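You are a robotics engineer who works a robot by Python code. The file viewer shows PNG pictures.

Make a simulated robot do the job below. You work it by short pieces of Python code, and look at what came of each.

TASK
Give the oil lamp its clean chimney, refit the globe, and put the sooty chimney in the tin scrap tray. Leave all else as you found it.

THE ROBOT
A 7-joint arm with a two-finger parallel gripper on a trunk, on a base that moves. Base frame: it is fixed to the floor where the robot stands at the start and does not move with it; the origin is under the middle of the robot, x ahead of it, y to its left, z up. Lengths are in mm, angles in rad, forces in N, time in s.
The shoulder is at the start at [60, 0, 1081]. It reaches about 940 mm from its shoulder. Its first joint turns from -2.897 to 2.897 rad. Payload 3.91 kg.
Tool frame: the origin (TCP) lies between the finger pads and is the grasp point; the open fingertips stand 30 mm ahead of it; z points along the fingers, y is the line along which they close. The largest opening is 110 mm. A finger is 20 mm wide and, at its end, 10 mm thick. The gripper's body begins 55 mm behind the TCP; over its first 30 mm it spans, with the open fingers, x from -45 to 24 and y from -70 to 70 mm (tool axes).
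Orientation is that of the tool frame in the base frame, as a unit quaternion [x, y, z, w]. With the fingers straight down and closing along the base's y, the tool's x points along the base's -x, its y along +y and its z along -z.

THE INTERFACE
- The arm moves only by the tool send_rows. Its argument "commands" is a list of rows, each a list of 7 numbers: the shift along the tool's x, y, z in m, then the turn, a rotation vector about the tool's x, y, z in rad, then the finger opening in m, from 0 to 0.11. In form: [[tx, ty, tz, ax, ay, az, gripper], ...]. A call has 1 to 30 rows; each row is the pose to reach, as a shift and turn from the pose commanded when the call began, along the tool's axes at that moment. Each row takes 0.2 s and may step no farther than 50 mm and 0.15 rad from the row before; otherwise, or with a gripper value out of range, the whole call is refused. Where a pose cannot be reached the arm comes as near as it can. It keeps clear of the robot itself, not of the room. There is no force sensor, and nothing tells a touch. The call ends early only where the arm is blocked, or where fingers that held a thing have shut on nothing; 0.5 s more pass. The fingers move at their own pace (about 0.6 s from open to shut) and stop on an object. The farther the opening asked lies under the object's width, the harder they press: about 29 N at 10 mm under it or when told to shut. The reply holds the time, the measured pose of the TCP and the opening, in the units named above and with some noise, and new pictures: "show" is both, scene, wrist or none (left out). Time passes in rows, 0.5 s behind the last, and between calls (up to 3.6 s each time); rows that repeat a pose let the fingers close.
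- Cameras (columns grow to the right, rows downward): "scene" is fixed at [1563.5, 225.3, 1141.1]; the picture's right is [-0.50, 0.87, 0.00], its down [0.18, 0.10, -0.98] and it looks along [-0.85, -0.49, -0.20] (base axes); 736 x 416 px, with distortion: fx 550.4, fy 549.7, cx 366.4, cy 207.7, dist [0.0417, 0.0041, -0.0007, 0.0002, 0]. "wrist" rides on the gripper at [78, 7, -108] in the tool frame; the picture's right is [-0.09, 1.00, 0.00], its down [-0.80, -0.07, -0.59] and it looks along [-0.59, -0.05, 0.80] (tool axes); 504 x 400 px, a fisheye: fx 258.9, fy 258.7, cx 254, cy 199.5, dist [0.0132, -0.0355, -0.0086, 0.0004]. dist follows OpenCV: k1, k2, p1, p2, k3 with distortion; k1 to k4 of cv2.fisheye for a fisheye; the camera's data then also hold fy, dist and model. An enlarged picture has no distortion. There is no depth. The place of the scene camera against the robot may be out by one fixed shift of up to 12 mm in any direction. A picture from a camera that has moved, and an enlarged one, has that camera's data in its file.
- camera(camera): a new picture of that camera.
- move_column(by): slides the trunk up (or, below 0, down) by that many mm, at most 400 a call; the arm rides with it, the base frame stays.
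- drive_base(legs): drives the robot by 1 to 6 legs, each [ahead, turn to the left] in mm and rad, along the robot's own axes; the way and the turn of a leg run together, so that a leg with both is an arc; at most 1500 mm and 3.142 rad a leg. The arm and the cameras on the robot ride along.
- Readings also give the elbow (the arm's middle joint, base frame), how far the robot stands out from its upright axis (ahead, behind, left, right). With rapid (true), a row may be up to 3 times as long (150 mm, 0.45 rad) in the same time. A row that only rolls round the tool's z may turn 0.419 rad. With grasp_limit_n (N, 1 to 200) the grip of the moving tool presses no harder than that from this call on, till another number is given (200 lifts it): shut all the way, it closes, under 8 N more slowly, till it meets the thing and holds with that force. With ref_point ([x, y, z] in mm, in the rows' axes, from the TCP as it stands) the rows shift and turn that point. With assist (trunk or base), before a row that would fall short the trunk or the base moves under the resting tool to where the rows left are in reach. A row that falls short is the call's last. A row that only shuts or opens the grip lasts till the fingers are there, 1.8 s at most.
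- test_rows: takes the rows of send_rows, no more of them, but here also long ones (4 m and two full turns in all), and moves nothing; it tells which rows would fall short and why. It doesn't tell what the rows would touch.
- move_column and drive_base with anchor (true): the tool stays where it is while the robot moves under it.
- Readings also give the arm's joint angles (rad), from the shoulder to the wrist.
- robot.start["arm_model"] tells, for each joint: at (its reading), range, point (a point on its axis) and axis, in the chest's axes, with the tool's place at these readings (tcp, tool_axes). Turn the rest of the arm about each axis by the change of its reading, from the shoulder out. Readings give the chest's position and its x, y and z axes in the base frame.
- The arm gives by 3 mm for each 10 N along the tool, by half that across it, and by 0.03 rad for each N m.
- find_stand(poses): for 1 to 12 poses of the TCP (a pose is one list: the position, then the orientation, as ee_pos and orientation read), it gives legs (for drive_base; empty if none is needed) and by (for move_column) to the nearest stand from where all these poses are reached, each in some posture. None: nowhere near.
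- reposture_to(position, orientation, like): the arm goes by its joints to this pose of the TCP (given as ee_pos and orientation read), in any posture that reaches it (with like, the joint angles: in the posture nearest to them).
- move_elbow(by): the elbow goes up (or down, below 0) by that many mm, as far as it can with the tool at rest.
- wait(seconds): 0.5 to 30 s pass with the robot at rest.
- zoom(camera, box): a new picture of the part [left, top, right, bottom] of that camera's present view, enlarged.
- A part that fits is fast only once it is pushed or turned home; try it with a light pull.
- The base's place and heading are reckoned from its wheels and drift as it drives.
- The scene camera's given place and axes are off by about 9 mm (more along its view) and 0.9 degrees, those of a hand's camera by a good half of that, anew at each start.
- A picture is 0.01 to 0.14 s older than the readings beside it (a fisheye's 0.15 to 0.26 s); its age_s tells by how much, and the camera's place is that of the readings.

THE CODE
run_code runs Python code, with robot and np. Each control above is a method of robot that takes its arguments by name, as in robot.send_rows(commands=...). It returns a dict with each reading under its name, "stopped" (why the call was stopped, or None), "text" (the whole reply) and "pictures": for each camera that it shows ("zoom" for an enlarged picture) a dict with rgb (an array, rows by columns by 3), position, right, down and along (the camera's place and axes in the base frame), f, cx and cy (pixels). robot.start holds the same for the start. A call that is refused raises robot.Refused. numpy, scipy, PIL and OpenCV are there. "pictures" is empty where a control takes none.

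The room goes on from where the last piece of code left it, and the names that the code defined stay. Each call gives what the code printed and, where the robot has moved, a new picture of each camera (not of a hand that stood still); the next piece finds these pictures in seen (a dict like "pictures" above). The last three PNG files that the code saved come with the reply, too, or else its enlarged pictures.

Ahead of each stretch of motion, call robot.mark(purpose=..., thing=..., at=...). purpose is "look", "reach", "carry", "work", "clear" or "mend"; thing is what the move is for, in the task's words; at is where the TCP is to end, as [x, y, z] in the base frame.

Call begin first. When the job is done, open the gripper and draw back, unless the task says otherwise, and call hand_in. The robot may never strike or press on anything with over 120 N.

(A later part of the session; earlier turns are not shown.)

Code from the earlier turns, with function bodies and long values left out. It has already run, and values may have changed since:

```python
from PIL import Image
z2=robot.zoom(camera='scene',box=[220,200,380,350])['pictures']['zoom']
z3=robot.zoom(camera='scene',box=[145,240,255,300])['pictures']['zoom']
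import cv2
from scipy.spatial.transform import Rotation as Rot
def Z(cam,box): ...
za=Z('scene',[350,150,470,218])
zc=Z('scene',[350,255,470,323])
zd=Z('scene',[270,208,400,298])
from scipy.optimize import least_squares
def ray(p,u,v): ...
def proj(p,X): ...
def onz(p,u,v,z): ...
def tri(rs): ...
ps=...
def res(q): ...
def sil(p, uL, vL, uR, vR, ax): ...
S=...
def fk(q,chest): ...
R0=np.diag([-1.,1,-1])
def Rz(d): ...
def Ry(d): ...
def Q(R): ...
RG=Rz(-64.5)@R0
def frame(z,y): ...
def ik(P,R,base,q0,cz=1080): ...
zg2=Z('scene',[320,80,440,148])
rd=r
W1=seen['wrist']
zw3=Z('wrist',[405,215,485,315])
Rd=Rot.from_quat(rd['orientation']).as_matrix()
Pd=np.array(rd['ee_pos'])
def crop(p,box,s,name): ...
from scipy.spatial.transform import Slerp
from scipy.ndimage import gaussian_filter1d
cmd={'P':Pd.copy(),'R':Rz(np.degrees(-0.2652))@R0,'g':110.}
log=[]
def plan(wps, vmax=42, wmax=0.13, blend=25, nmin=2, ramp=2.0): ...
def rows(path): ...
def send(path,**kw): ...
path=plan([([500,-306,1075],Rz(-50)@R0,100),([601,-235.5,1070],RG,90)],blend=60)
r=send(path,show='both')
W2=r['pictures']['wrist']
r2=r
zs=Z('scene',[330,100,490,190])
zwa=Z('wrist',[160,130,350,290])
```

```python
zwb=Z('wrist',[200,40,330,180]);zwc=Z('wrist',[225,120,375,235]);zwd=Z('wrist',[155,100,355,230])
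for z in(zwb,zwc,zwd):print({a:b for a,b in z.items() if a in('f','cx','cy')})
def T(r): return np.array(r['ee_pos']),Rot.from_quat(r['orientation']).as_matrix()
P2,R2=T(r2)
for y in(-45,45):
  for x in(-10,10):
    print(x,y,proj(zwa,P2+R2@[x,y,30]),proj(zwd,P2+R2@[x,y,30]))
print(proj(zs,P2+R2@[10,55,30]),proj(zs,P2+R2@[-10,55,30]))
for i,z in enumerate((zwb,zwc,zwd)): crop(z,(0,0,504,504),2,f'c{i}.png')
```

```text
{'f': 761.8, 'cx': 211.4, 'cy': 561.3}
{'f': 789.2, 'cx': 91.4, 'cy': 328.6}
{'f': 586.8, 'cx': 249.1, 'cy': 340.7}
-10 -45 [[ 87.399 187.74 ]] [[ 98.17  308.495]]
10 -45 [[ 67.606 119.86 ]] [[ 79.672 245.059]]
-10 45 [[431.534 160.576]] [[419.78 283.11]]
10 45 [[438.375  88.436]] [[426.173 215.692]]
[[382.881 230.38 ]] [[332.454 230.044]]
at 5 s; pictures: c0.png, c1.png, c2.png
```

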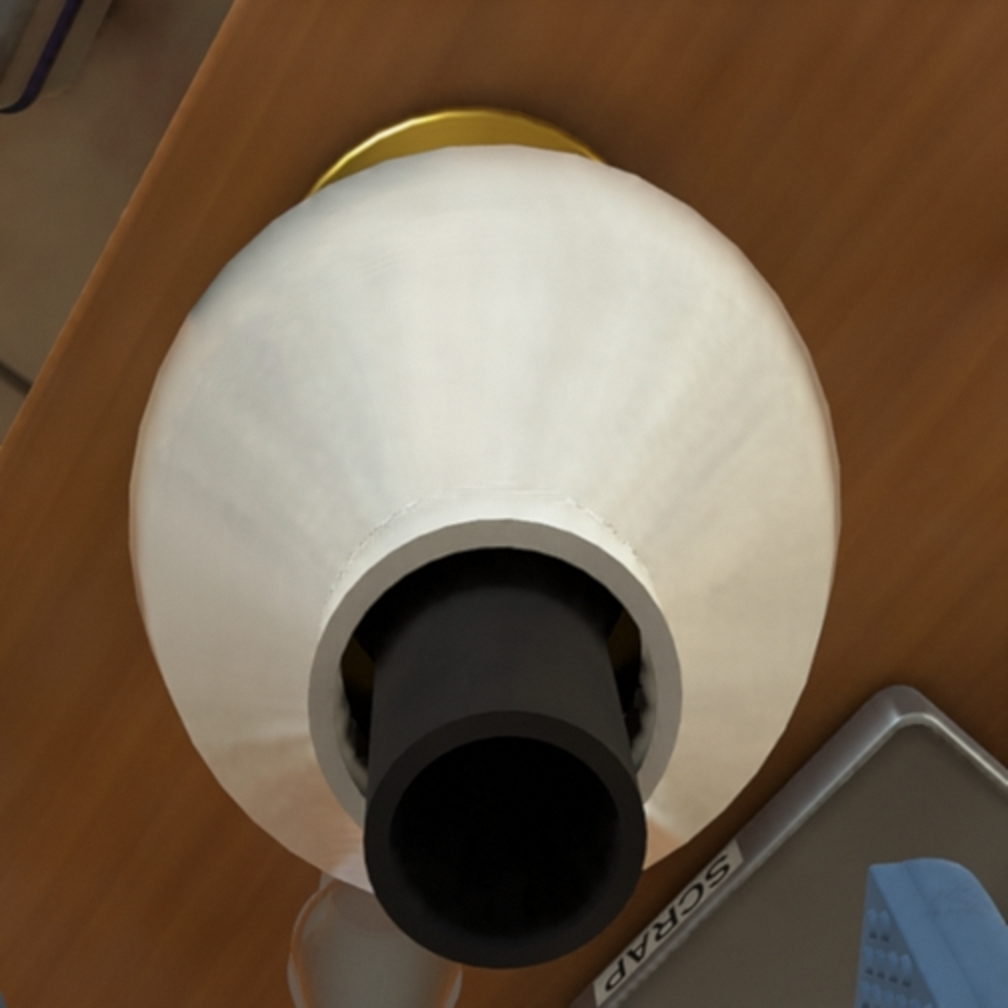

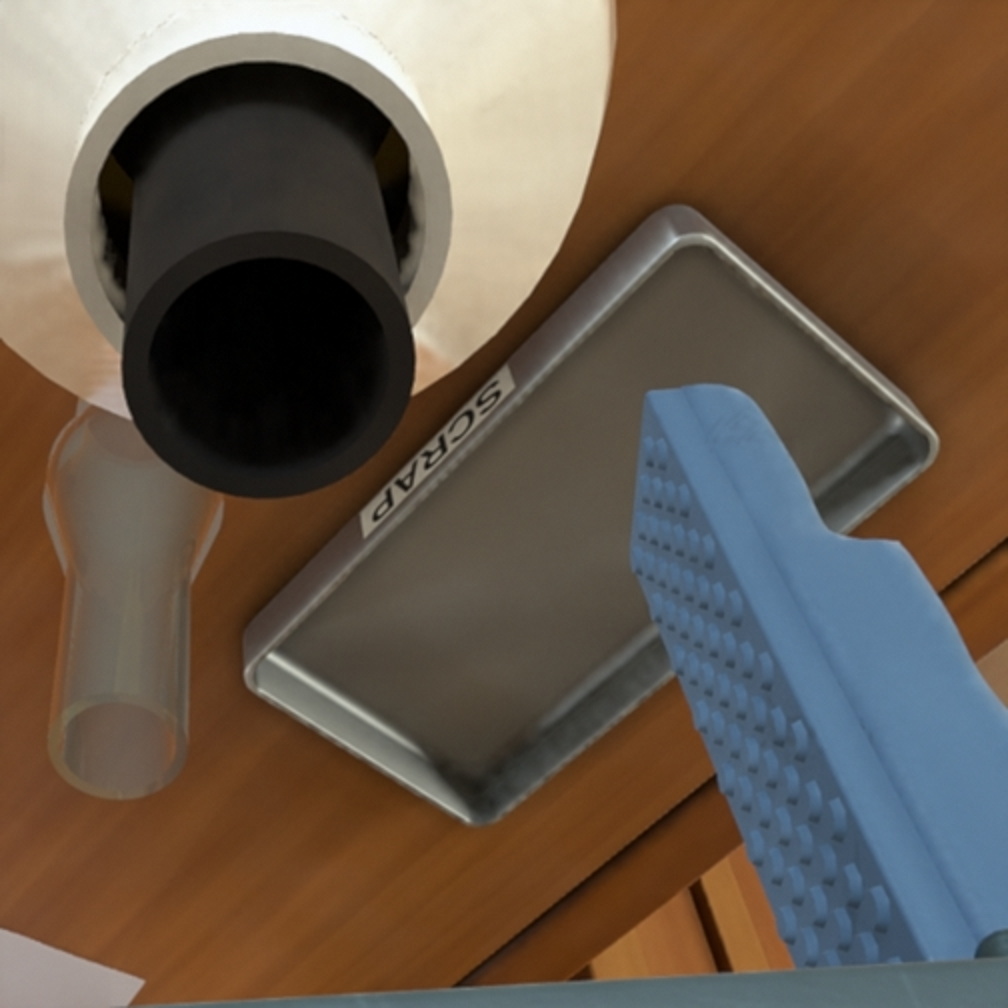

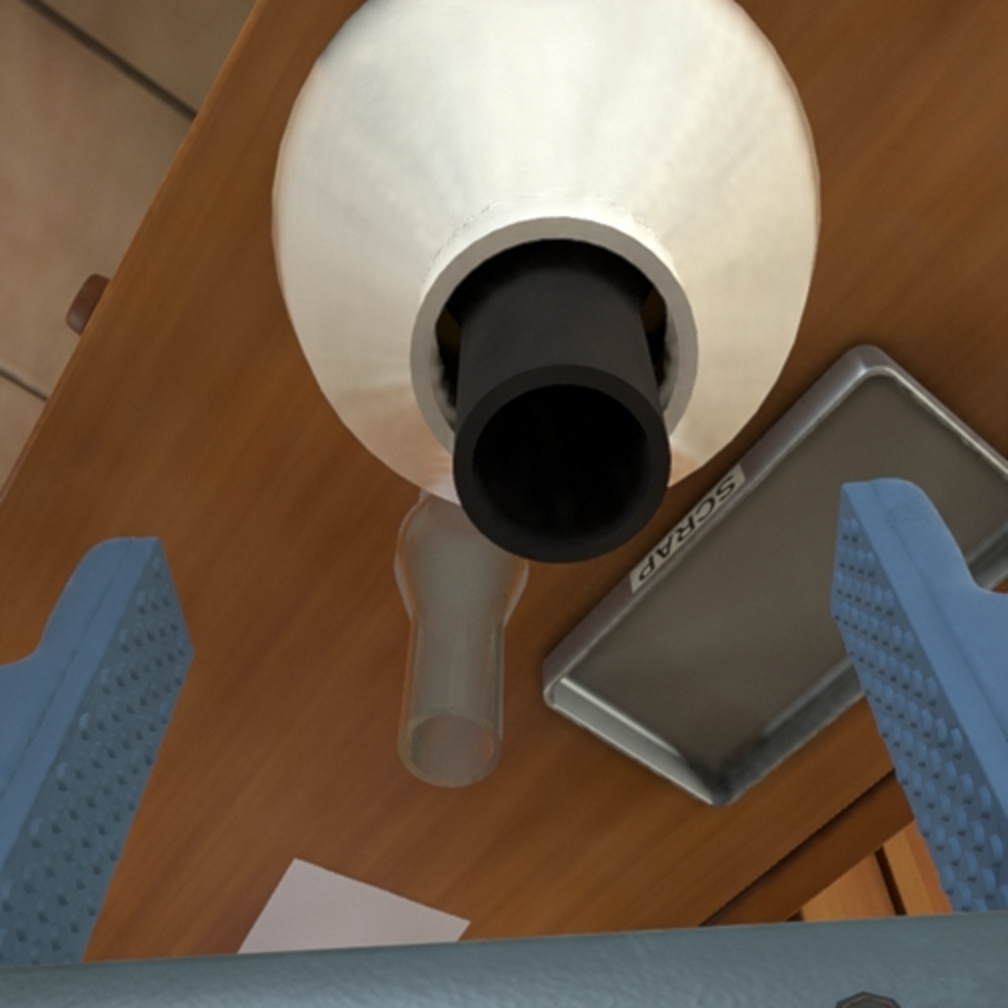

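```python
def camR(p): return np.stack([p['right'],p['down'],p['along']],1)
def corr(p,v):
    c=v['cs'] if p['position'][0]>1500 else v['cw']
    Rc=camR(p);Rn=Rc@Rot.from_rotvec(c[3:]/1000).as_matrix();pos=p['position']+Rc@c[:3]
    key='j'+str(tuple(np.round(p['position']).astype(int).tolist()))
    if key in v:
        Rn=Rot.from_rotvec(v[key][3:]/1000).as_matrix()@Rn;pos=pos+v[key][:3]
    q=dict(p);q.update(position=pos,right=Rn[:,0],down=Rn[:,1],along=Rn[:,2]);return q
V={'cs':np.zeros(6),'cw':np.zeros(6),'L':np.array([603.,-235]),'C':np.array([632.,-400]),'zt':np.array([716.]),'zs':np.array([1012.]),'zg':np.array([970.]),'hc':np.array([169.]),'rc':np.array([17.]),'rg':np.array([26.]),'rf':np.array([57.5]),'hf':np.array([7.]),'rb':np.array([20.]),'G':np.array([603.,-235]),
   'e1':np.array([620.,-642]),'e2':np.array([728.,-655]),'d1':np.array([572.,-32]),'d2':np.array([984.,-148]),'gm':np.array([62.,900])}
PRI={'cs':(np.zeros(6),np.array([8,8,10,12,12,12])),'cw':(np.zeros(6),np.array([3.5,3.5,5,7,7,7]))}
def addj(p,s=(0.6,2)):
    key='j'+str(tuple(np.round(p['position']).astype(int).tolist()));V[key]=np.zeros(6);PRI[key]=(np.zeros(6),np.array([s[0]]*3+[s[1]]*3))
addj(W1);addj(W2)
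OBS=[]
def pt(name,p,uv,fX,s): OBS.append((name,lambda v:(proj(corr(p,v),fX(v))[0]-uv)/s))
def circ(name,p,uvs,fc,s):
    def f(v):
        q=corr(p,v);c,rad=fc(v);th=np.linspace(0,2*np.pi,181)
        E=proj(q,np.array(c)+rad*np.stack([np.cos(th),np.sin(th),0*th],1));out=[]
        for uv in np.array(uvs,float):
            M=(E[1:]+E[:-1])/2;i=np.argmin(((M-uv)**2).sum(1));t=E[i+1]-E[i];t/=np.linalg.norm(t);dd=uv-E[i]
            out.append((t[0]*dd[1]-t[1]*dd[0])/s)
        return np.array(out)
    OBS.append((name,f))
h=lambda a:(np.array(a,float)-0.5)/2
for uv,X in[((158,538),[10,-45,30]),((194,655),[-10,-45,30]),((842,484),[10,45,30]),((832,608),[-10,45,30])]:
    OBS.append(('ftw',lambda v,uv=uv,X=X:(proj(corr(zwd,{'cw':v['cw']}),P2+R2@(np.array(X)*[.93,1,.98]))[0]-h(uv))/1.5))
pt('fts',zs,(358,214),lambda v:P2+R2@[0,54,30],2)
pt('fts1',zg2,(295,357),lambda v:Pd+Rd@[0,-55,30],2)
pt('fts2',zg2,(498,373.5),lambda v:Pd+Rd@[0,64,30],2)
circ('soot w',zwb,h([(364,840),(380,900),(430,950),(500,968),(570,955),(625,908),(647,840),(625,770),(570,723),(505,710),(440,724),(388,768)]),lambda v:([*v['L'],v['zs'][0]],v['rc'][0]),1)
circ('soot s',za,[(304,47),(411,48),(357,41.5),(357,54)],lambda v:([*v['L'],v['zs'][0]],v['rc'][0]),1)
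circ('globe w',zwb,h([(308,700),(325,625),(375,562),(440,527),(500,518),(570,532),(630,572),(670,635),(682,700),(668,765),(325,772)]),lambda v:([*v['G'],v['zg'][0]],v['rg'][0]),1)
circ('globe s',za,[(273,178),(438,180),(355,191)],lambda v:([*v['G'],v['zg'][0]],v['rg'][0]),1)
OBS.append(('GL',lambda v:(v['G']-v['L'])/0.4))
circ('foot s',zc,ps,lambda v:([*v['L'],v['zt'][0]+v['hf'][0]],v['rf'][0]),2.5)
circ('foot sb',zc,[(345,357),(250,345),(450,345),(180,311)],lambda v:([*v['L'],v['zt'][0]],v['rf'][0]),2)
circ('foot w',zwb,h([(320,180),(365,140),(420,117),(470,112),(530,122),(580,147)]),lambda v:([*v['L'],v['zt'][0]+v['hf'][0]],v['rf'][0]-0.5),1.5)
circ('clean w',zwc,h([(50,742),(70,783),(120,799),(170,780),(189,742),(170,708),(120,693),(72,706)]),lambda v:([*v['C'],v['zt'][0]+v['hc'][0]],v['rc'][0]),1.5)
circ('clean s',zd,[(306,36),(381,36),(343,28.5),(343,44.5)],lambda v:([*v['C'],v['zt'][0]+v['hc'][0]],v['rc'][0]),1)
circ('clean sb',zd,[(304,392),(391,392),(347,408)],lambda v:([*v['C'],v['zt'][0]],v['rb'][0]),1.5)
circ('clean w1',W1,[(310+88/5-.4,160+325/5-.4),(310+125/5-.4,160+288/5-.4),(310+166/5-.4,160+318/5-.4)],lambda v:([*v['C'],v['zt'][0]],v['rb'][0]),1)
for k,uvs,uvw in[('e1',(686,228),(296,858)),('e2',(433,313),(471,922))]:
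    pt(k+'s',z3,uvs,lambda v,k=k:[*v[k],v['zt'][0]+1],3);pt(k+'w',zwd,h(uvw),lambda v,k=k:[*v[k],v['zt'][0]+1],1.5)
pt('e1w1',W1,(237,246),lambda v:[*v['e1'],v['zt'][0]+1],1)
pt('d1s',S,(509,317),lambda v:[*v['d1'],v['zt'][0]-1],1);pt('d1w',W1,(462,158),lambda v:[*v['d1'],v['zt'][0]-1],1.5)
pt('sootw1',W1,(310+735/5-.4,160+706/5-.4),lambda v:[*v['L'],v['zs'][0]],1)
def solve(verbose=True):
    ks=list(V);sz=np.cumsum([0]+[len(V[k]) for k in ks])
    un=lambda x:{k:x[sz[i]:sz[i+1]] for i,k in enumerate(ks)}
    def F(x):
        v=un(x);return np.concatenate([f(v) for n,f in OBS]+[(v[k]-m)/s for k,(m,s) in PRI.items()])
    s=least_squares(F,np.concatenate([V[k] for k in ks]),loss='soft_l1',max_nfev=40)
    sd=un(np.sqrt(np.diag(np.linalg.pinv(s.jac.T@s.jac))));V.update(un(s.x))
    for k in ks: print(k,V[k].round(1),'+-',sd[k].round(1))
    if verbose:
        for n,f in OBS: print(n,f(V).round(1))
del V['gm']
solve()
```

```text
code13:55: RuntimeWarning: invalid value encountered in sqrt
  sd=un(np.sqrt(np.diag(np.linalg.pinv(s.jac.T@s.jac))));V.update(un(s.x))
cs [-1.2  4.6  0.6 -2.3  1.2 -1.2] +- [2.7 2.8 5.5 2.  2.  1.4]
cw [ 0.9 -6.5 -2.4 -7.  -0.5 -1.2] +- [0.5 0.4 0.7 2.3 3.  3.1]
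L [ 609.  -230.7] +- [0.7 0.6]
C [ 641.2 -391.9] +- [1.  1.1]
zt [717.1] +- [1.9]
zs [1012.1] +- [0.7]
zg [970.6] +- [0.9]
hc [168.3] +- [1.]
rc [16.8] +- [0.1]
rg [26.1] +- [0.2]
rf [57.] +- [0.5]
hf [7.6] +- [0.5]
rb [20.] +- [0.5]
G [ 609.  -230.6] +- [0.7 0.6]
e1 [ 628.1 -633.5] +- [1.9 2.3]
e2 [ 735. -647.] +- [2.1 2.8]
d1 [569.1 -31.3] +- [5.8 2.7]
d2 [ 924.6 -177.8] +- [nan  0.]
j(208, -435, 1152) [ 0.2 -0.1  0.2 -0.2 -2.5 -1.2] +- [0.6 0.6 0.7 1.9 3.  2.3]
j(574, -164, 1178) [-0.1  0.   0.1  0.1  0.8  0.8] +- [0.6 0.5 0.6 1.8 2.  2.1]
ftw [0.4 0.7]
ftw [-0.1 -0.6]
ftw [0.2 0.2]
ftw [-0.3 -1. ]
fts [ 0.  -0.6]
fts1 [-0.2 -0.2]
fts2 [-0.2  0.1]
soot w [-0.2 -0.7 -0.3 -0.2  1.2  0.7 -0.2 -1.1 -0.3  0.   1.1  0.6]
soot s [ 0.   0.2  0.  -0. ]
globe w [-0.1  0.5  0.4  0.2  0.1 -0.2 -0.4 -0.6  0.3  0.7 -1.3]
globe s [ 0.1  0.  -0.1]
GL [0.  0.2]
foot s [-0.3  0.4  1.2  1.  -0.1 -0.  -0.6  0.2  0.9 -0.5  1.2  0.4]
foot sb [-0.4  0.  -0.8  0.4]
foot w [-0.7  0.2  0.1 -0.3 -0.1  0.1]
clean w [-0.2  0.3  0.2 -0.7  0.1  0.4 -0.5 -0.4]
clean s [-0.3  0.2 -0.3 -0.3]
clean sb [ 0.4 -0.1 -0.8]
clean w1 [-0.6  0.5 -0. ]
e1s [ 0.6 -0.6]
e1w [0.6 1. ]
e2s [ 0.1 -0.7]
e2w [0.5 0.2]
e1w1 [-0.2  0.3]
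d1s [ 0.2 -1. ]
d1w [0.2 0.9]
sootw1 [0.1 0.9]
at 5 s; pictures: none, as the robot has not moved
```

```python
del V['d2']
robot.mark(purpose='reach',thing='globe',at=[609,-231,983])
path=plan([([608.7,-230.6,1030],RG,78),([608.7,-230.6,983.5],RG,68)],vmax=25,blend=25)
r=send(path,show='both');W3=r['pictures']['wrist'];r3=r
zs3=Z('scene',[350,140,470,208]);zw3=Z('wrist',[180,100,340,260])
print(fk(r['joint angles'],np.zeros(3))[1][:,2],r['orientation'])
def draw(p,circs,name,s=2,pts=()):
    q=corr(p,V);im=cv2.resize(np.ascontiguousarray(p['rgb']),None,fx=s,fy=s,interpolation=cv2.INTER_CUBIC)
    for c,rad in circs:
        th=np.linspace(0,2*np.pi,48,endpoint=False)
        for u,v in proj(q,np.array(c)+rad*np.stack([np.cos(th),np.sin(th),0*th],1)):
            cv2.circle(im,(int(round((u+.5)*s-.5)),int(round((v+.5)*s-.5))),1,(255,0,0),-1)
    for X in pts:
        u,v=proj(q,X)[0];cv2.circle(im,(int(round((u+.5)*s-.5)),int(round((v+.5)*s-.5))),3,(0,255,0),1)
    Image.fromarray(im).save(name)
P3,R3=T(r3)
cc=[([*V['L'],V['zs'][0]],16.8),([*V['L'],V['zg'][0]],26.1)]
draw(zs3,cc,'a.png',pts=[P3+R3@[0,43,30]]);draw(zw3,cc,'b.png',pts=[P3+R3@[0,y,12.5] for y in(-34,0,34)])
```

```text
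t 6.6 cmd [ 608.7 -230.6  983.5] meas-cmd [-0.3  1.1 -1. ] rot [-0.     0.007 -0.001] gap 69.7 q [0.457, 0.325, 0.279, 2.124, -0.136, 0.714, 0.775]
[-0.005  0.    -1.   ] [0.534, 0.845, -0.002, -0.003]
at 7 s; pictures: scene, wrist, a.png, b.png
```

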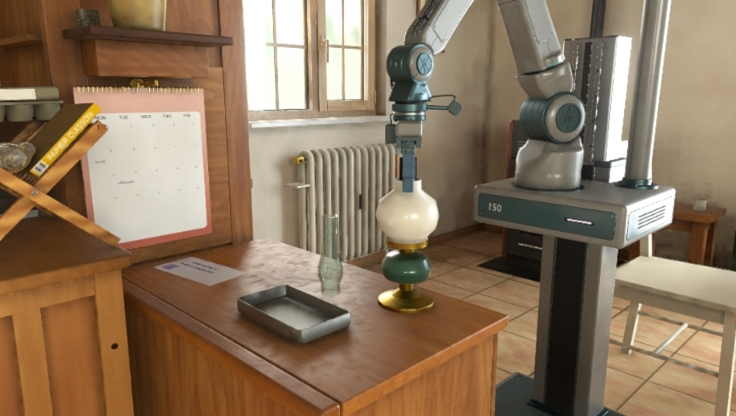

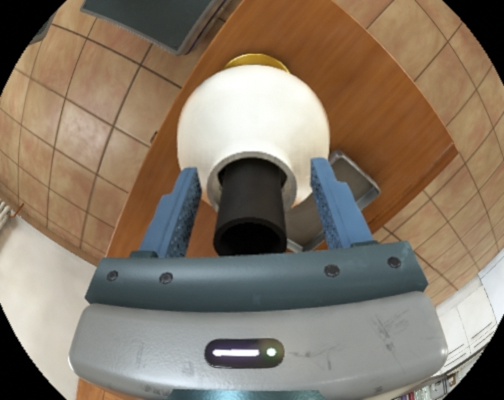

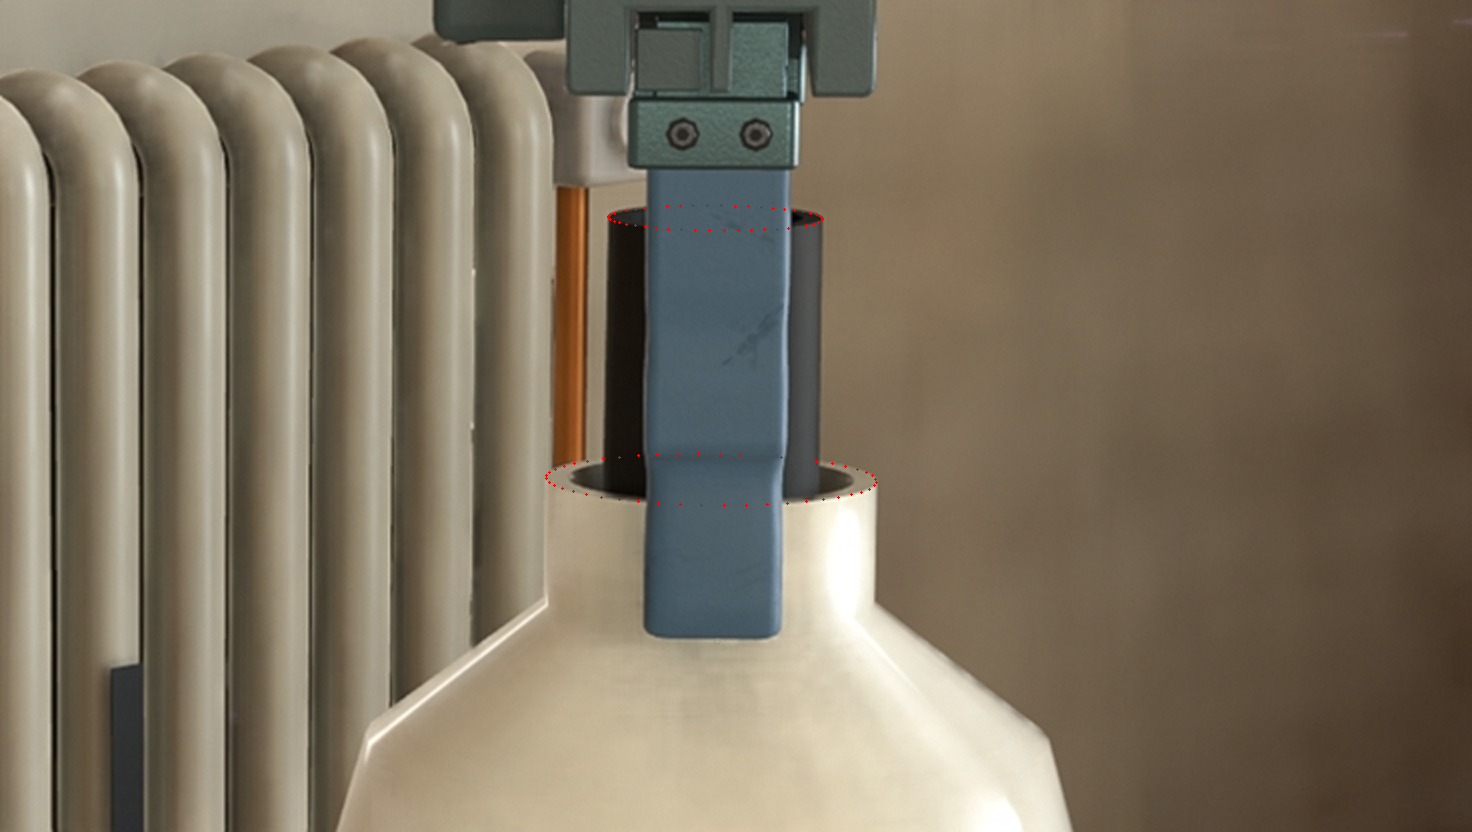

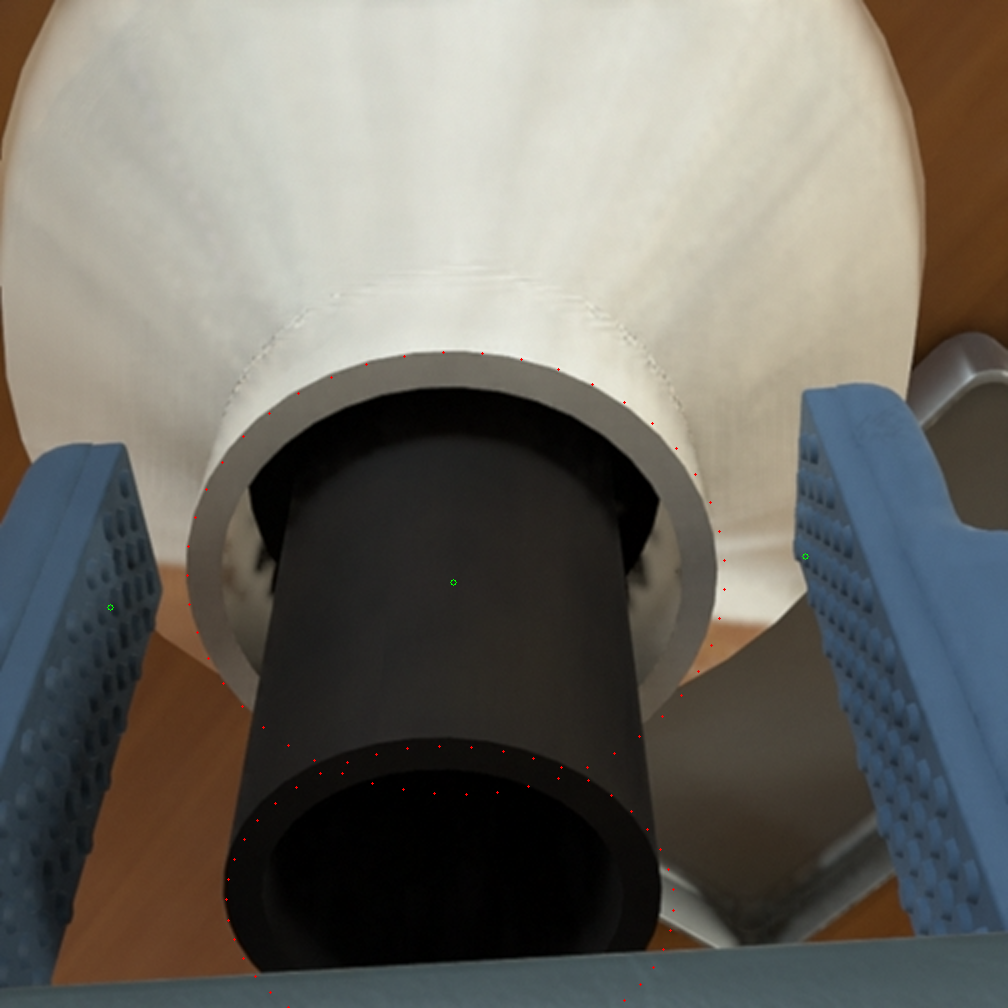

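```python
PL=cmd['P'].copy()
r=send([(PL,RG,40)],grasp_limit_n=20,show='both');r4=r
zs4=Z('scene',[330,140,490,320]);zw4=Z('wrist',[180,100,340,260])
if 47<r['finger_gap']<55:
    robot.mark(purpose='carry',thing='globe',at=[545,-525,856])
    r=send(plan([(PL+[0,0,40],RG,40)],vmax=20),show='both');r5=r
    zs5=Z('scene',[330,130,490,320]);zw5=Z('wrist',[180,100,340,260]);zs5b=Z('scene',[350,195,470,263])
```

```text
t 7.9 cmd [ 608.7 -230.6  983.5] meas-cmd [-0.3  1.1 -1.2] rot [-0.001  0.003 -0.001] gap 52.5 q [0.459, 0.323, 0.279, 2.126, -0.134, 0.71, 0.773]
t 9.1 cmd [ 608.7 -230.6 1023.5] meas-cmd [-1.   2.  -0.8] rot [-0.001  0.006 -0.001] gap 52.5 q [0.469, 0.246, 0.288, 2.089, -0.096, 0.822, 0.738]
at 9 s; pictures: scene, wrist, 042_zoom.png, 043_zoom.png, 044_zoom.png
```

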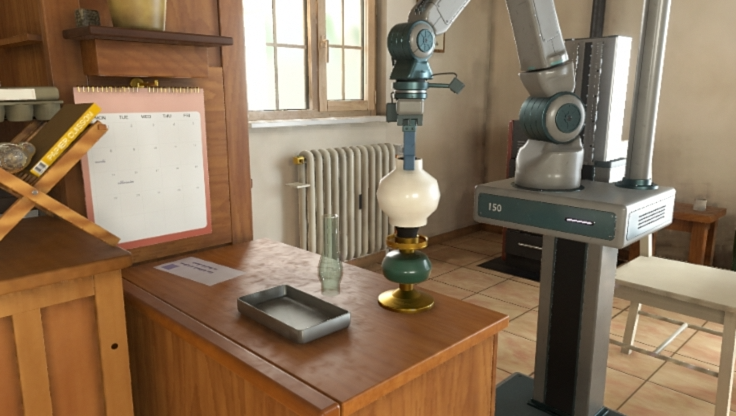

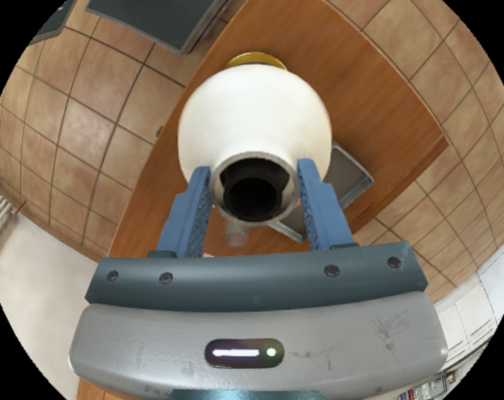

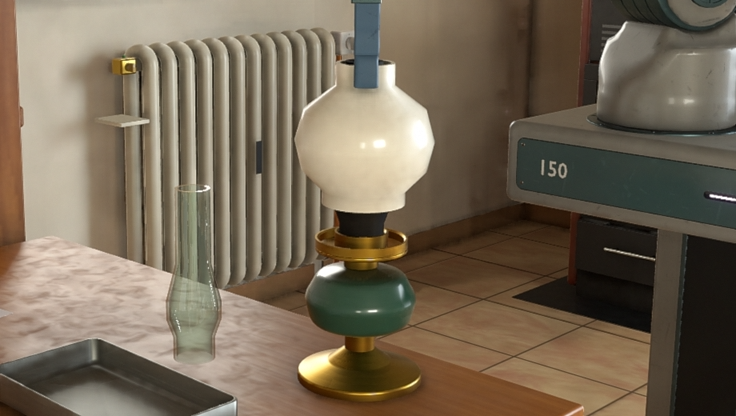

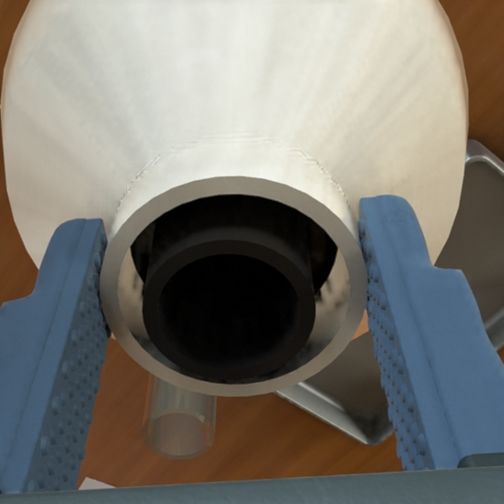

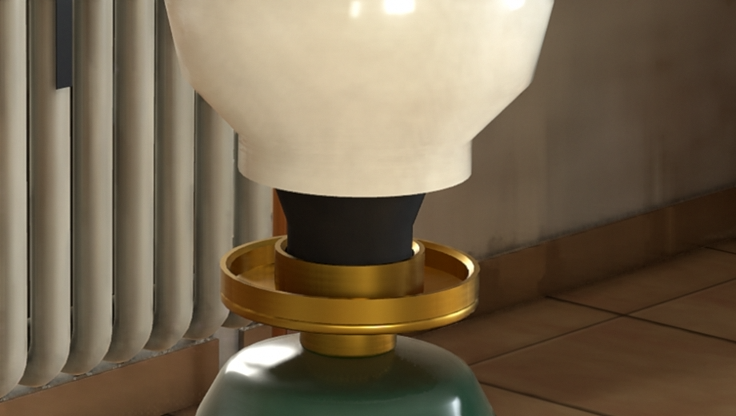

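```python
print('globe bottom',sil(corr(zs5b,V),238,168,471,172,V['L']))
print('collar',sil(corr(zs5b,V),275,248,425,251,V['L']),'ring',sil(corr(zs5b,V),220,265,479,269,V['L']))
PG=np.array([555,-535,856.])
p1=plan([(PL+[0,0,205],RG,40),([585,-360,1188],RG,40),([555,-535,1040],RG,40),(PG+[0,0,10],RG,40)],vmax=40,blend=30)
p1+=[(PG+[0,0,k],RG,40) for k in(5,2,0)]
for p in p1:print(p[0])
print(len(p1),robot.test_rows(commands=rows(p1))['text'])
```

```text
globe bottom [883.9  74.9   1.2]
collar [857.2  48.5   0.2] ring [851.7  83.8   0.1]
[ 608.7   -230.6   1033.246]
[ 608.7   -230.6   1062.483]
[ 608.7   -230.6   1101.467]
[ 608.7  -230.6  1140.45]
[ 608.275 -232.919 1177.067]
[ 603.3   -260.085 1188.327]
[ 596.287 -298.372 1188.238]
[ 589.278 -336.658 1187.921]
[ 583.066 -371.353 1177.517]
[ 577.953 -401.108 1153.235]
[ 572.893 -430.622 1128.274]
[ 567.834 -460.136 1103.314]
[ 562.774 -489.65  1078.353]
[ 557.772 -518.828 1053.233]
[ 555.092 -534.464 1021.679]
[ 555.   -535.    982.95]
[ 555.    -535.     943.967]
[ 555.    -535.     904.983]
[ 555.    -535.     875.746]
[ 555. -535.  866.]
[ 555. -535.  861.]
[ 555. -535.  858.]
[ 555. -535.  856.]
23 every row is in reach
at 9 s; pictures: scene, wrist
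```

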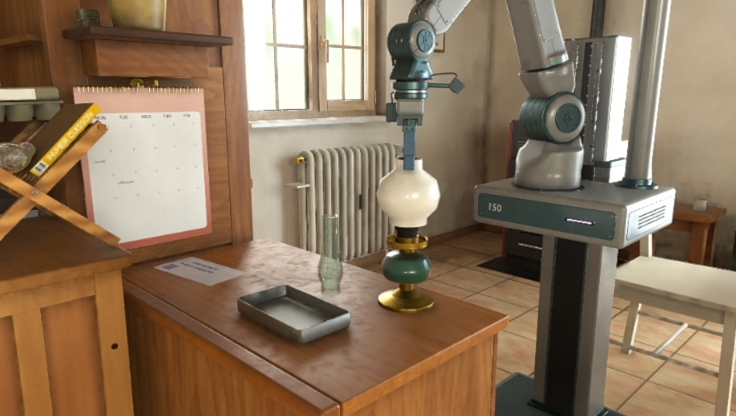

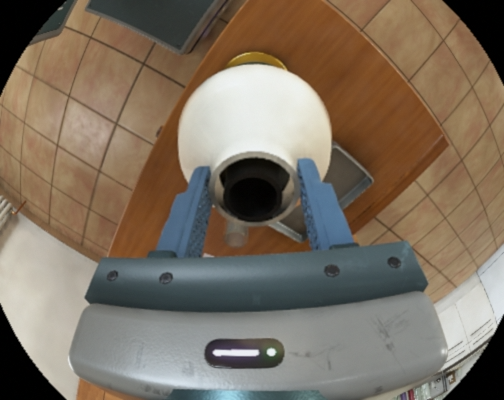

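```python
PG=np.array([555,-535,856.5])
p1=plan([(PL+[0,0,213],RG,40),([587,-350,1192],RG,40),([555,-535,1040],RG,40),(PG+[0,0,10],RG,40)],vmax=38,blend=30)
p1+=[(PG+[0,0,k],RG,40) for k in(5,2,0)]
r=send(p1,show='both');r6=r;W6=r['pictures']['wrist']
zs6=Z('scene',[260,205,390,295]);zw6=Z('wrist',[180,100,340,260]);zs6b=Z('scene',[350,150,470,255])
```

```text
t 14.3 cmd [ 555.  -535.   856.5] meas-cmd [-1.2  1.1 -0.2] rot [-0.001  0.006 -0.001] gap 52.5 q [0.808, 0.881, 0.089, 1.522, -0.105, 0.745, 0.19]
at 14 s; pictures: scene, wrist, 049_zoom.png, 050_zoom.png, 051_zoom.png
```

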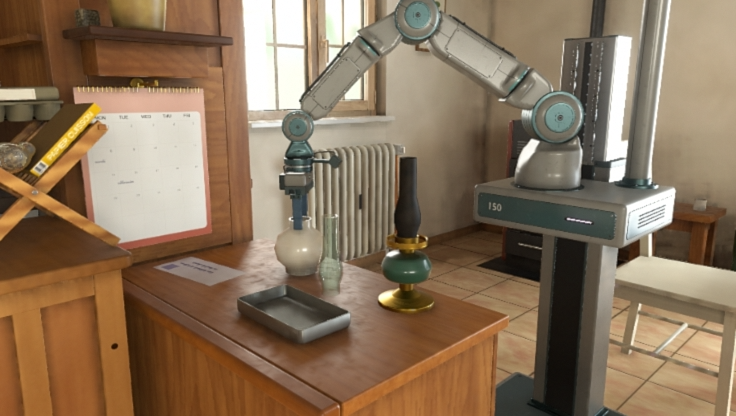

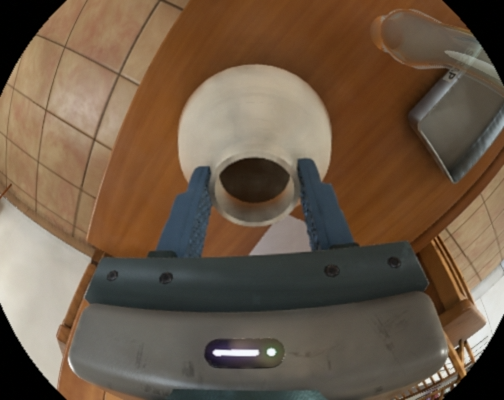

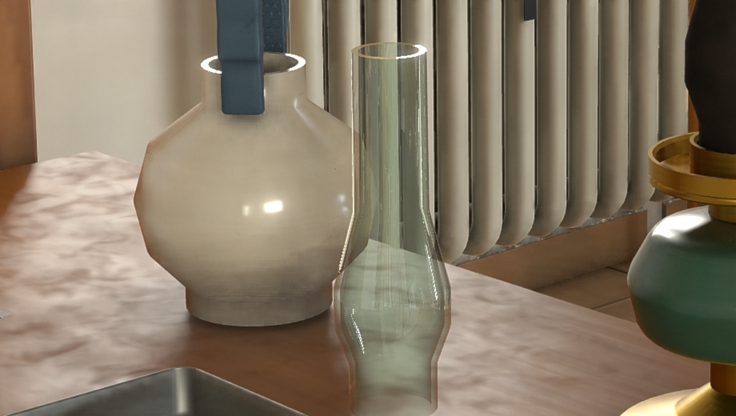

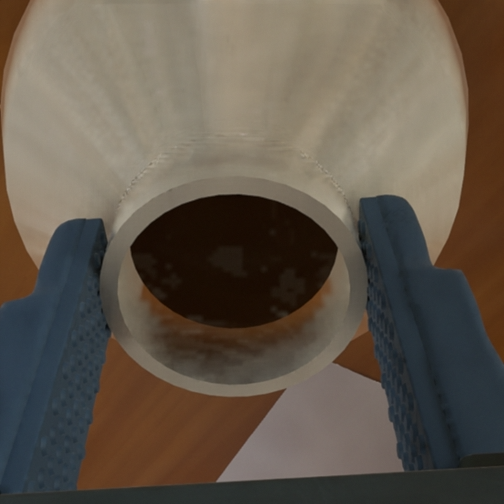

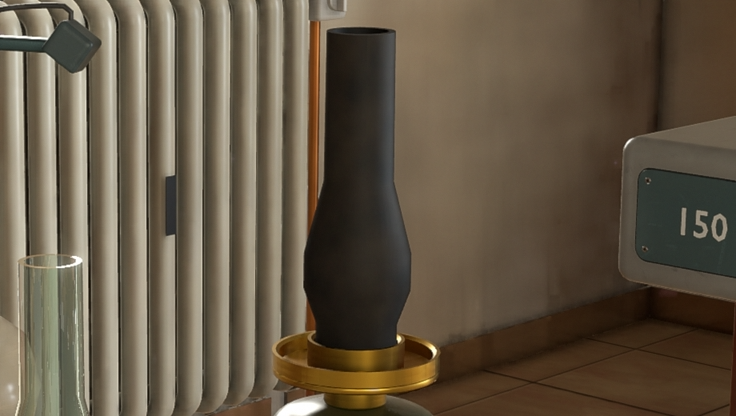

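```python
zw6b=Z('wrist',[400,55,504,190]);zw6c=Z('wrist',[360,0,460,80])
cc=[([*V['C'],V['zt'][0]],20),([*V['C'],V['zt'][0]+41],26.5),([*V['C'],V['zt'][0]+58],26.5)]
draw(zw6c,cc,'a.png')
# tray rim: points on the outer edge of the four sides
tr_w={0:h([(300,625),(450,470),(640,268)]),1:h([(730,246),(820,326),(915,410)]),2:h([(900,492),(660,686),(530,795)]),3:h([(290,716),(370,763),(440,805)])}
tr_s={0:[(345,240),(420,273),(490,303)],1:[(490,320),(440,338),(390,356)],2:[(340,352),(280,318),(210,280)],3:[(215,264),(260,251),(305,238)]}
V['tray']=np.array([795,-375,np.radians(-15),60,103,30.])
def trayres(p,D,s):
    def f(v):
        x,y,a,hw,hl,ht=v['tray'];u=np.array([np.cos(a),np.sin(a),0]);w=np.array([-np.sin(a),np.cos(a),0]);c=np.array([x,y,v['zt'][0]+ht])
        K=proj(corr(p,v),[c-hw*u-hl*w,c-hw*u+hl*w,c+hw*u+hl*w,c+hw*u-hl*w]);out=[]
        for k,uvs in D.items():
            t=K[(k+1)%4]-K[k];t/=np.linalg.norm(t)
            for uv in np.array(uvs,float):
                d=uv-K[k];out.append((t[0]*d[1]-t[1]*d[0])/s)
        return np.array(out)
    OBS.append(('tray',f))
trayres(zwc,tr_w,1.5);trayres(z2,tr_s,1.5)
addj(W6);P6,R6=T(r6)
pt('e1w6',zw6,(335,364),lambda v:[*v['e1'],v['zt'][0]+1],6)
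pt('fts6',zs6,(243,114.5),lambda v:P6+R6@[0,35,30],2)
pt('fts3',zs3,(356.3,319),lambda v:P3+R3@[0,44,30],2)
solve(False)
def traypts():
    x,y,a,hw,hl,ht=V['tray'];u=np.array([np.cos(a),np.sin(a),0]);w=np.array([-np.sin(a),np.cos(a),0]);c=np.array([x,y,V['zt'][0]+ht])
    return [c+i*hw*u+j*hl*w for i in(-1,1) for j in np.linspace(-1,1,9)]+[c+i*hw*u+j*hl*w for j in(-1,1) for i in np.linspace(-1,1,5)]
print(V['tray'])
draw(zw6b,[],'b.png',pts=traypts());draw(z2,[],'c.png',pts=traypts())
```

```text
cs [-1.4  4.5 -5.5 -3.   1.1 -1.5] +- [2.3 2.1 3.8 1.7 1.8 1.3]
cw [ 0.8 -6.3 -2.5 -5.9 -0.3 -2.4] +- [0.5 0.4 0.7 2.2 2.9 3. ]
L [ 609.2 -230.4] +- [0.7 0.5]
C [ 641.9 -392.2] +- [1.  0.9]
zt [715.4] +- [1.1]
zs [1012.] +- [0.5]
zg [970.3] +- [0.5]
hc [169.1] +- [0.8]
rc [16.8] +- [0.1]
rg [26.2] +- [0.1]
rf [57.4] +- [0.4]
hf [7.5] +- [0.5]
rb [20.1] +- [0.5]
G [ 609.2 -230.3] +- [0.7 0.5]
e1 [ 630.3 -634.1] +- [1.9 2. ]
e2 [ 736.7 -648. ] +- [2.  2.5]
d1 [569.3 -29.7] +- [5.6 2.5]
j(208, -435, 1152) [ 0.2 -0.2  0.2 -0.4 -2.7 -1.5] +- [0.6 0.6 0.7 1.9 3.  2.4]
j(574, -164, 1178) [-0.   0.2  0.2  0.3  0.4  1.8] +- [0.6 0.5 0.6 1.8 1.8 2.8]
tray [ 791.3 -381.1   -0.3   58.7  104.4   27.8] +- [1.3 1.3 0.  0.6 0.6 0.7]
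j(529, -461, 964) [-0.2  0.  -0.1  0.2  0.5 -0.3] +- [0.6 0.6 0.6 2.  2.1 2. ]
[ 791.289 -381.081   -0.297   58.654  104.439   27.766]
at 14 s; pictures: a.png, b.png, c.png
```

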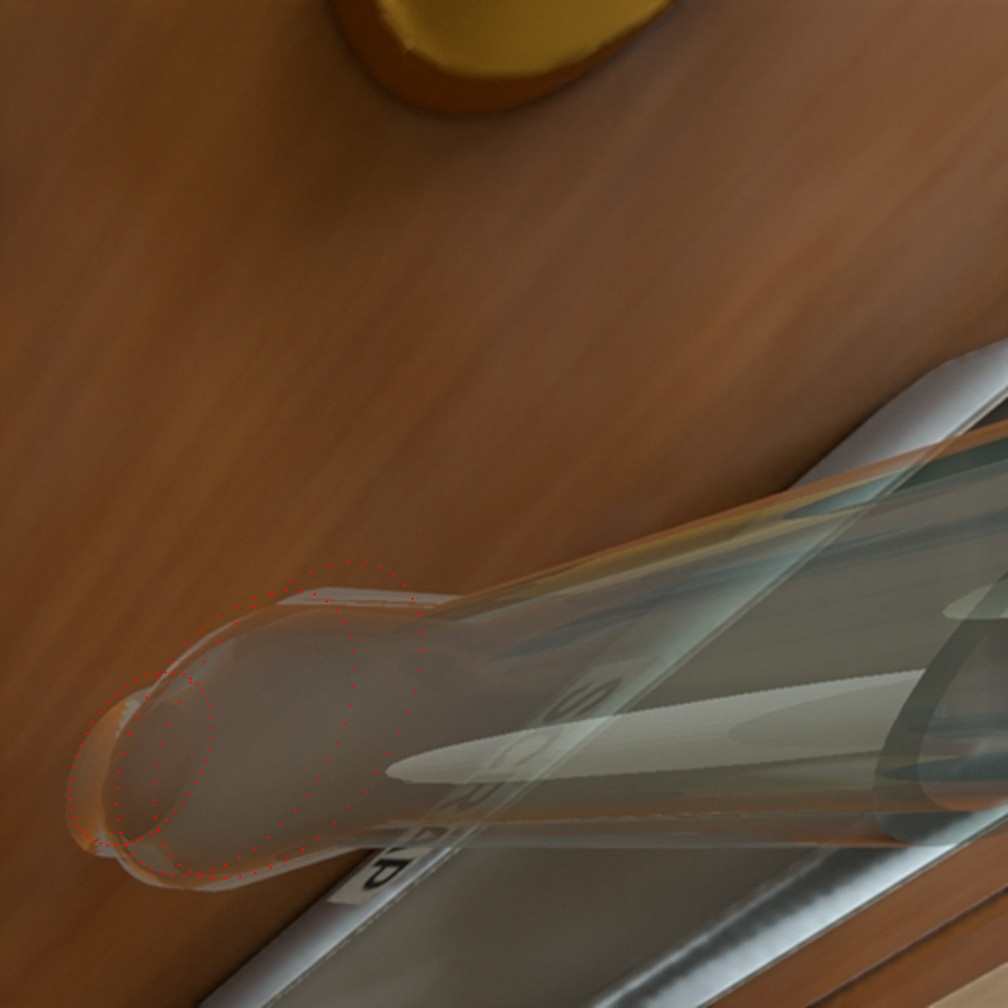

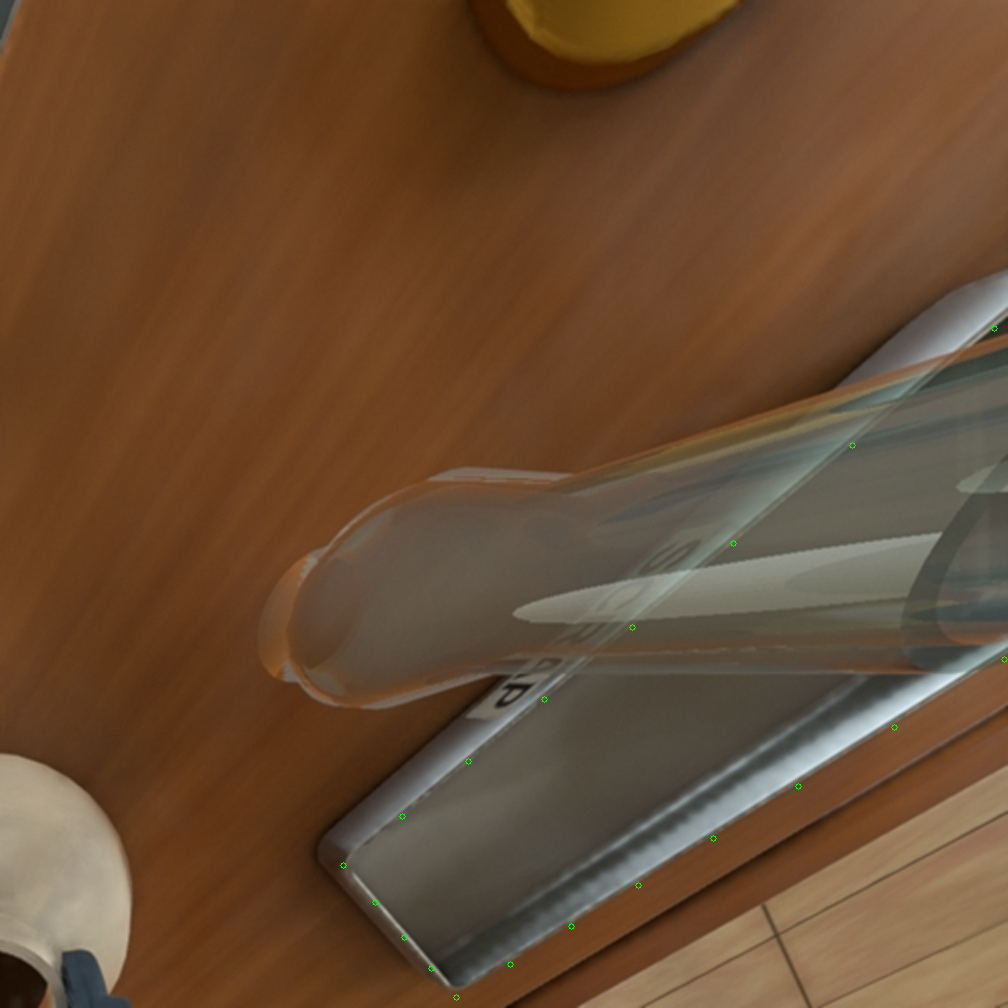

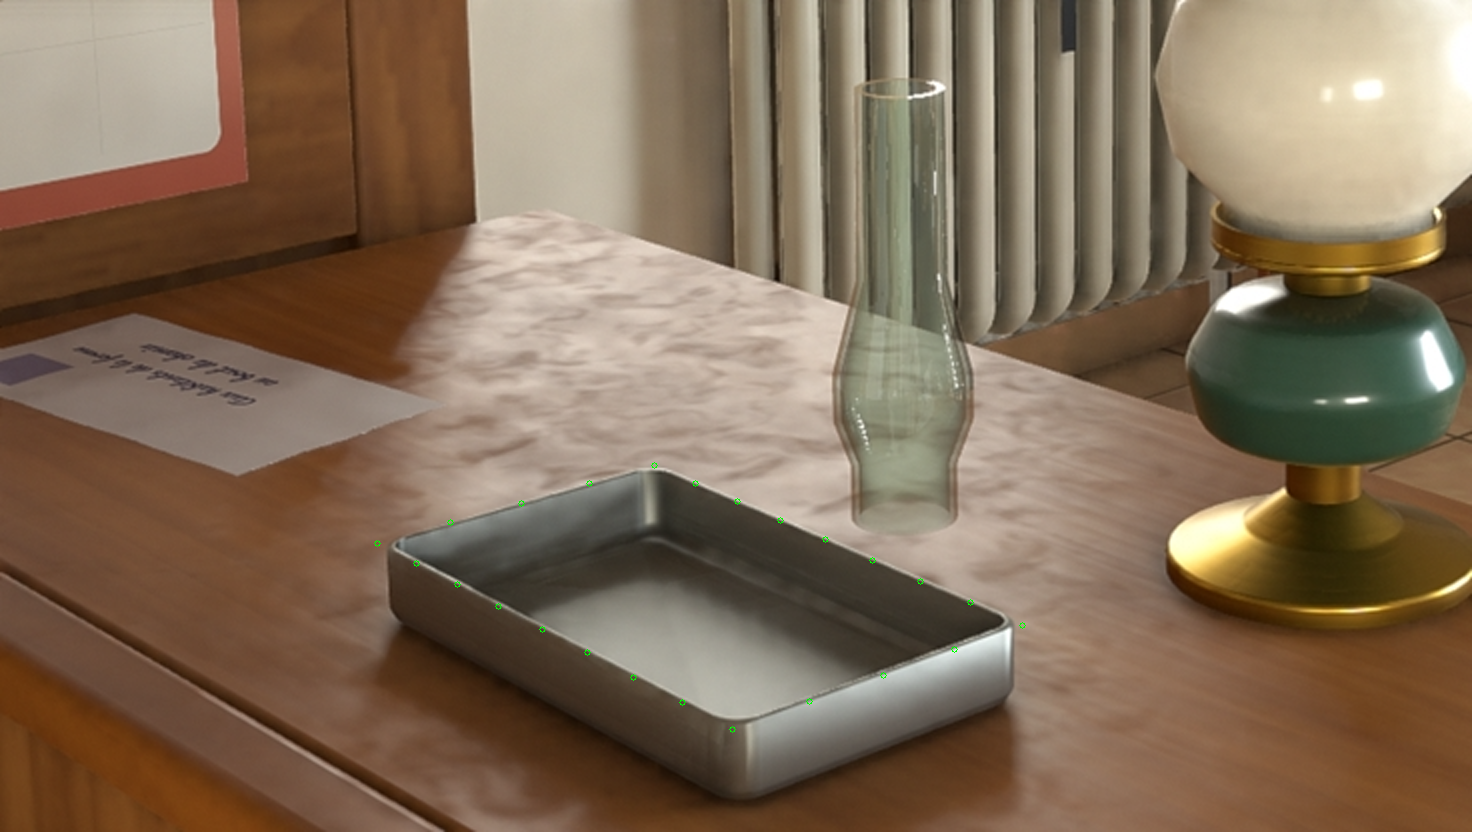

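```python
trayres(zw6b,{2:h([(500,966),(700,840),(900,714)]),3:h([(365,893),(420,960)]),0:h([(400,815),(465,760)])},2)
circ('clean w6',zw6c,h([(67,805),(80,752),(112,712),(75,843),(100,857)]),lambda v:([*v['C'],v['zt'][0]],v['rb'][0]),1.5)
circ('clean w6t',zw6c,h([(875,775),(890,720),(935,655),(990,607),(885,823),(915,843)]),lambda v:([*v['C'],v['zt'][0]+v['hc'][0]],v['rc'][0]),2)
solve()
print('globe bottom lifted',sil(corr(zs5b,V),238,168,471,172,V['L']),r5['ee_pos'],r6['ee_pos'])
print('now',sil(corr(zs6,V),187,303,333,301,P6[:2]),sil(corr(zs6,V),201,64,306,63,P6[:2]))
draw(zs6,[([*P6[:2],V['zt'][0]],37.6)],'a.png')
```

```text
cs [-2.   4.7 -9.1 -3.1  1.4 -1.7] +- [2.2 2.1 3.3 1.7 1.8 1.3]
cw [ 0.7 -5.9 -3.5 -4.4  0.1 -2.7] +- [0.6 0.4 0.7 2.  2.8 2.8]
L [ 609.1 -230.4] +- [0.6 0.5]
C [ 642.1 -392.8] +- [0.8 0.7]
zt [714.5] +- [0.9]
zs [1012.] +- [0.5]
zg [970.1] +- [0.5]
hc [169.3] +- [0.7]
rc [16.9] +- [0.1]
rg [26.3] +- [0.1]
rf [57.8] +- [0.4]
hf [7.4] +- [0.5]
rb [19.9] +- [0.4]
G [ 609.1 -230.3] +- [0.7 0.5]
e1 [ 630.6 -635. ] +- [1.9 1.8]
e2 [ 737.4 -649. ] +- [2.  2.2]
d1 [569.4 -28.9] +- [5.6 2.5]
j(208, -435, 1152) [ 0.2 -0.3  0.2 -0.8 -2.4 -2.3] +- [0.6 0.7 0.6 2.  2.7 2.9]
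j(574, -164, 1178) [-0.   0.1 -0.  -0.4  0.4  2. ] +- [0.6 0.5 0.5 1.7 1.7 2.7]
tray [ 791.7 -381.1   -0.3   58.7  104.6   27.7] +- [1.1 1.  0.  0.5 0.5 0.6]
j(529, -461, 964) [-0.5  0.3  0.9  1.1  0.5 -0.2] +- [0.7 0.6 0.9 2.2 1.9 1.9]
ftw [1.6 0.5]
ftw [ 0.8 -0.9]
ftw [-0.4  0.5]
ftw [-0.8 -0.9]
fts [-0.1 -0.5]
fts1 [ 0.4 -0.5]
fts2 [-0.3 -0.1]
soot w [-0.2 -0.7 -0.3 -0.2  1.1  0.7 -0.2 -1.1 -0.4 -0.1  0.9  0.5]
soot s [ 0.2  0.3 -0.1  0. ]
globe w [-0.1  0.4  0.4  0.2  0.1 -0.2 -0.4 -0.6  0.3  0.7 -1.4]
globe s [ 0.2  0.1 -0.2]
GL [0.  0.2]
foot s [-0.8  0.2  1.1  0.9 -0.1 -0.1 -0.7  0.1  0.8 -0.9  0.9  0.2]
foot sb [-0.1  0.2 -0.6  0.2]
foot w [-0.6  0.3  0.3 -0.1  0.   0.1]
clean w [-0.1  0.1 -0.1 -0.9  0.1  0.5 -0.3 -0.2]
clean s [-0.   0.5  0.2 -0.8]
clean sb [ 0.5  0.5 -0.3]
clean w1 [-1.   0.5  0.5]
e1s [ 0.3 -0.3]
e1w [1.4 1.1]
e2s [ 0.3 -0.7]
e2w [0.6 0.6]
e1w1 [-0.1  0.6]
d1s [ 0.2 -1. ]
d1w [0.2 0.9]
sootw1 [0.1 1. ]
tray [ 1.3  0.3 -2.4 -0.2  0.1  0.4 -1.3  0.1 -0.1 -0.8 -0.1  0.4]
tray [-0.   0.3  0.  -0.1 -0.2 -0.2 -1.2  0.3  1.2  0.  -0.2 -0.4]
e1w6 [-3.5 -1.2]
fts6 [-0.3 -0.4]
fts3 [ 0.6 -0.2]
tray [ 0.1  0.5  0.9  0.7  0.2 -0.  -0.2]
clean w6 [-1.1 -0.8 -0.8  0.3  0.5]
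clean w6t [ 0.4  1.6  0.5 -2.7 -0.6  0. ]
globe bottom lifted [882.6  75.6   1.2] [607.7, -228.6, 1022.7] [553.8, -533.9, 856.3]
now [716.7  75.4  -0.2] [843.9  53.2  -0.7]
at 14 s; pictures: a.png
```

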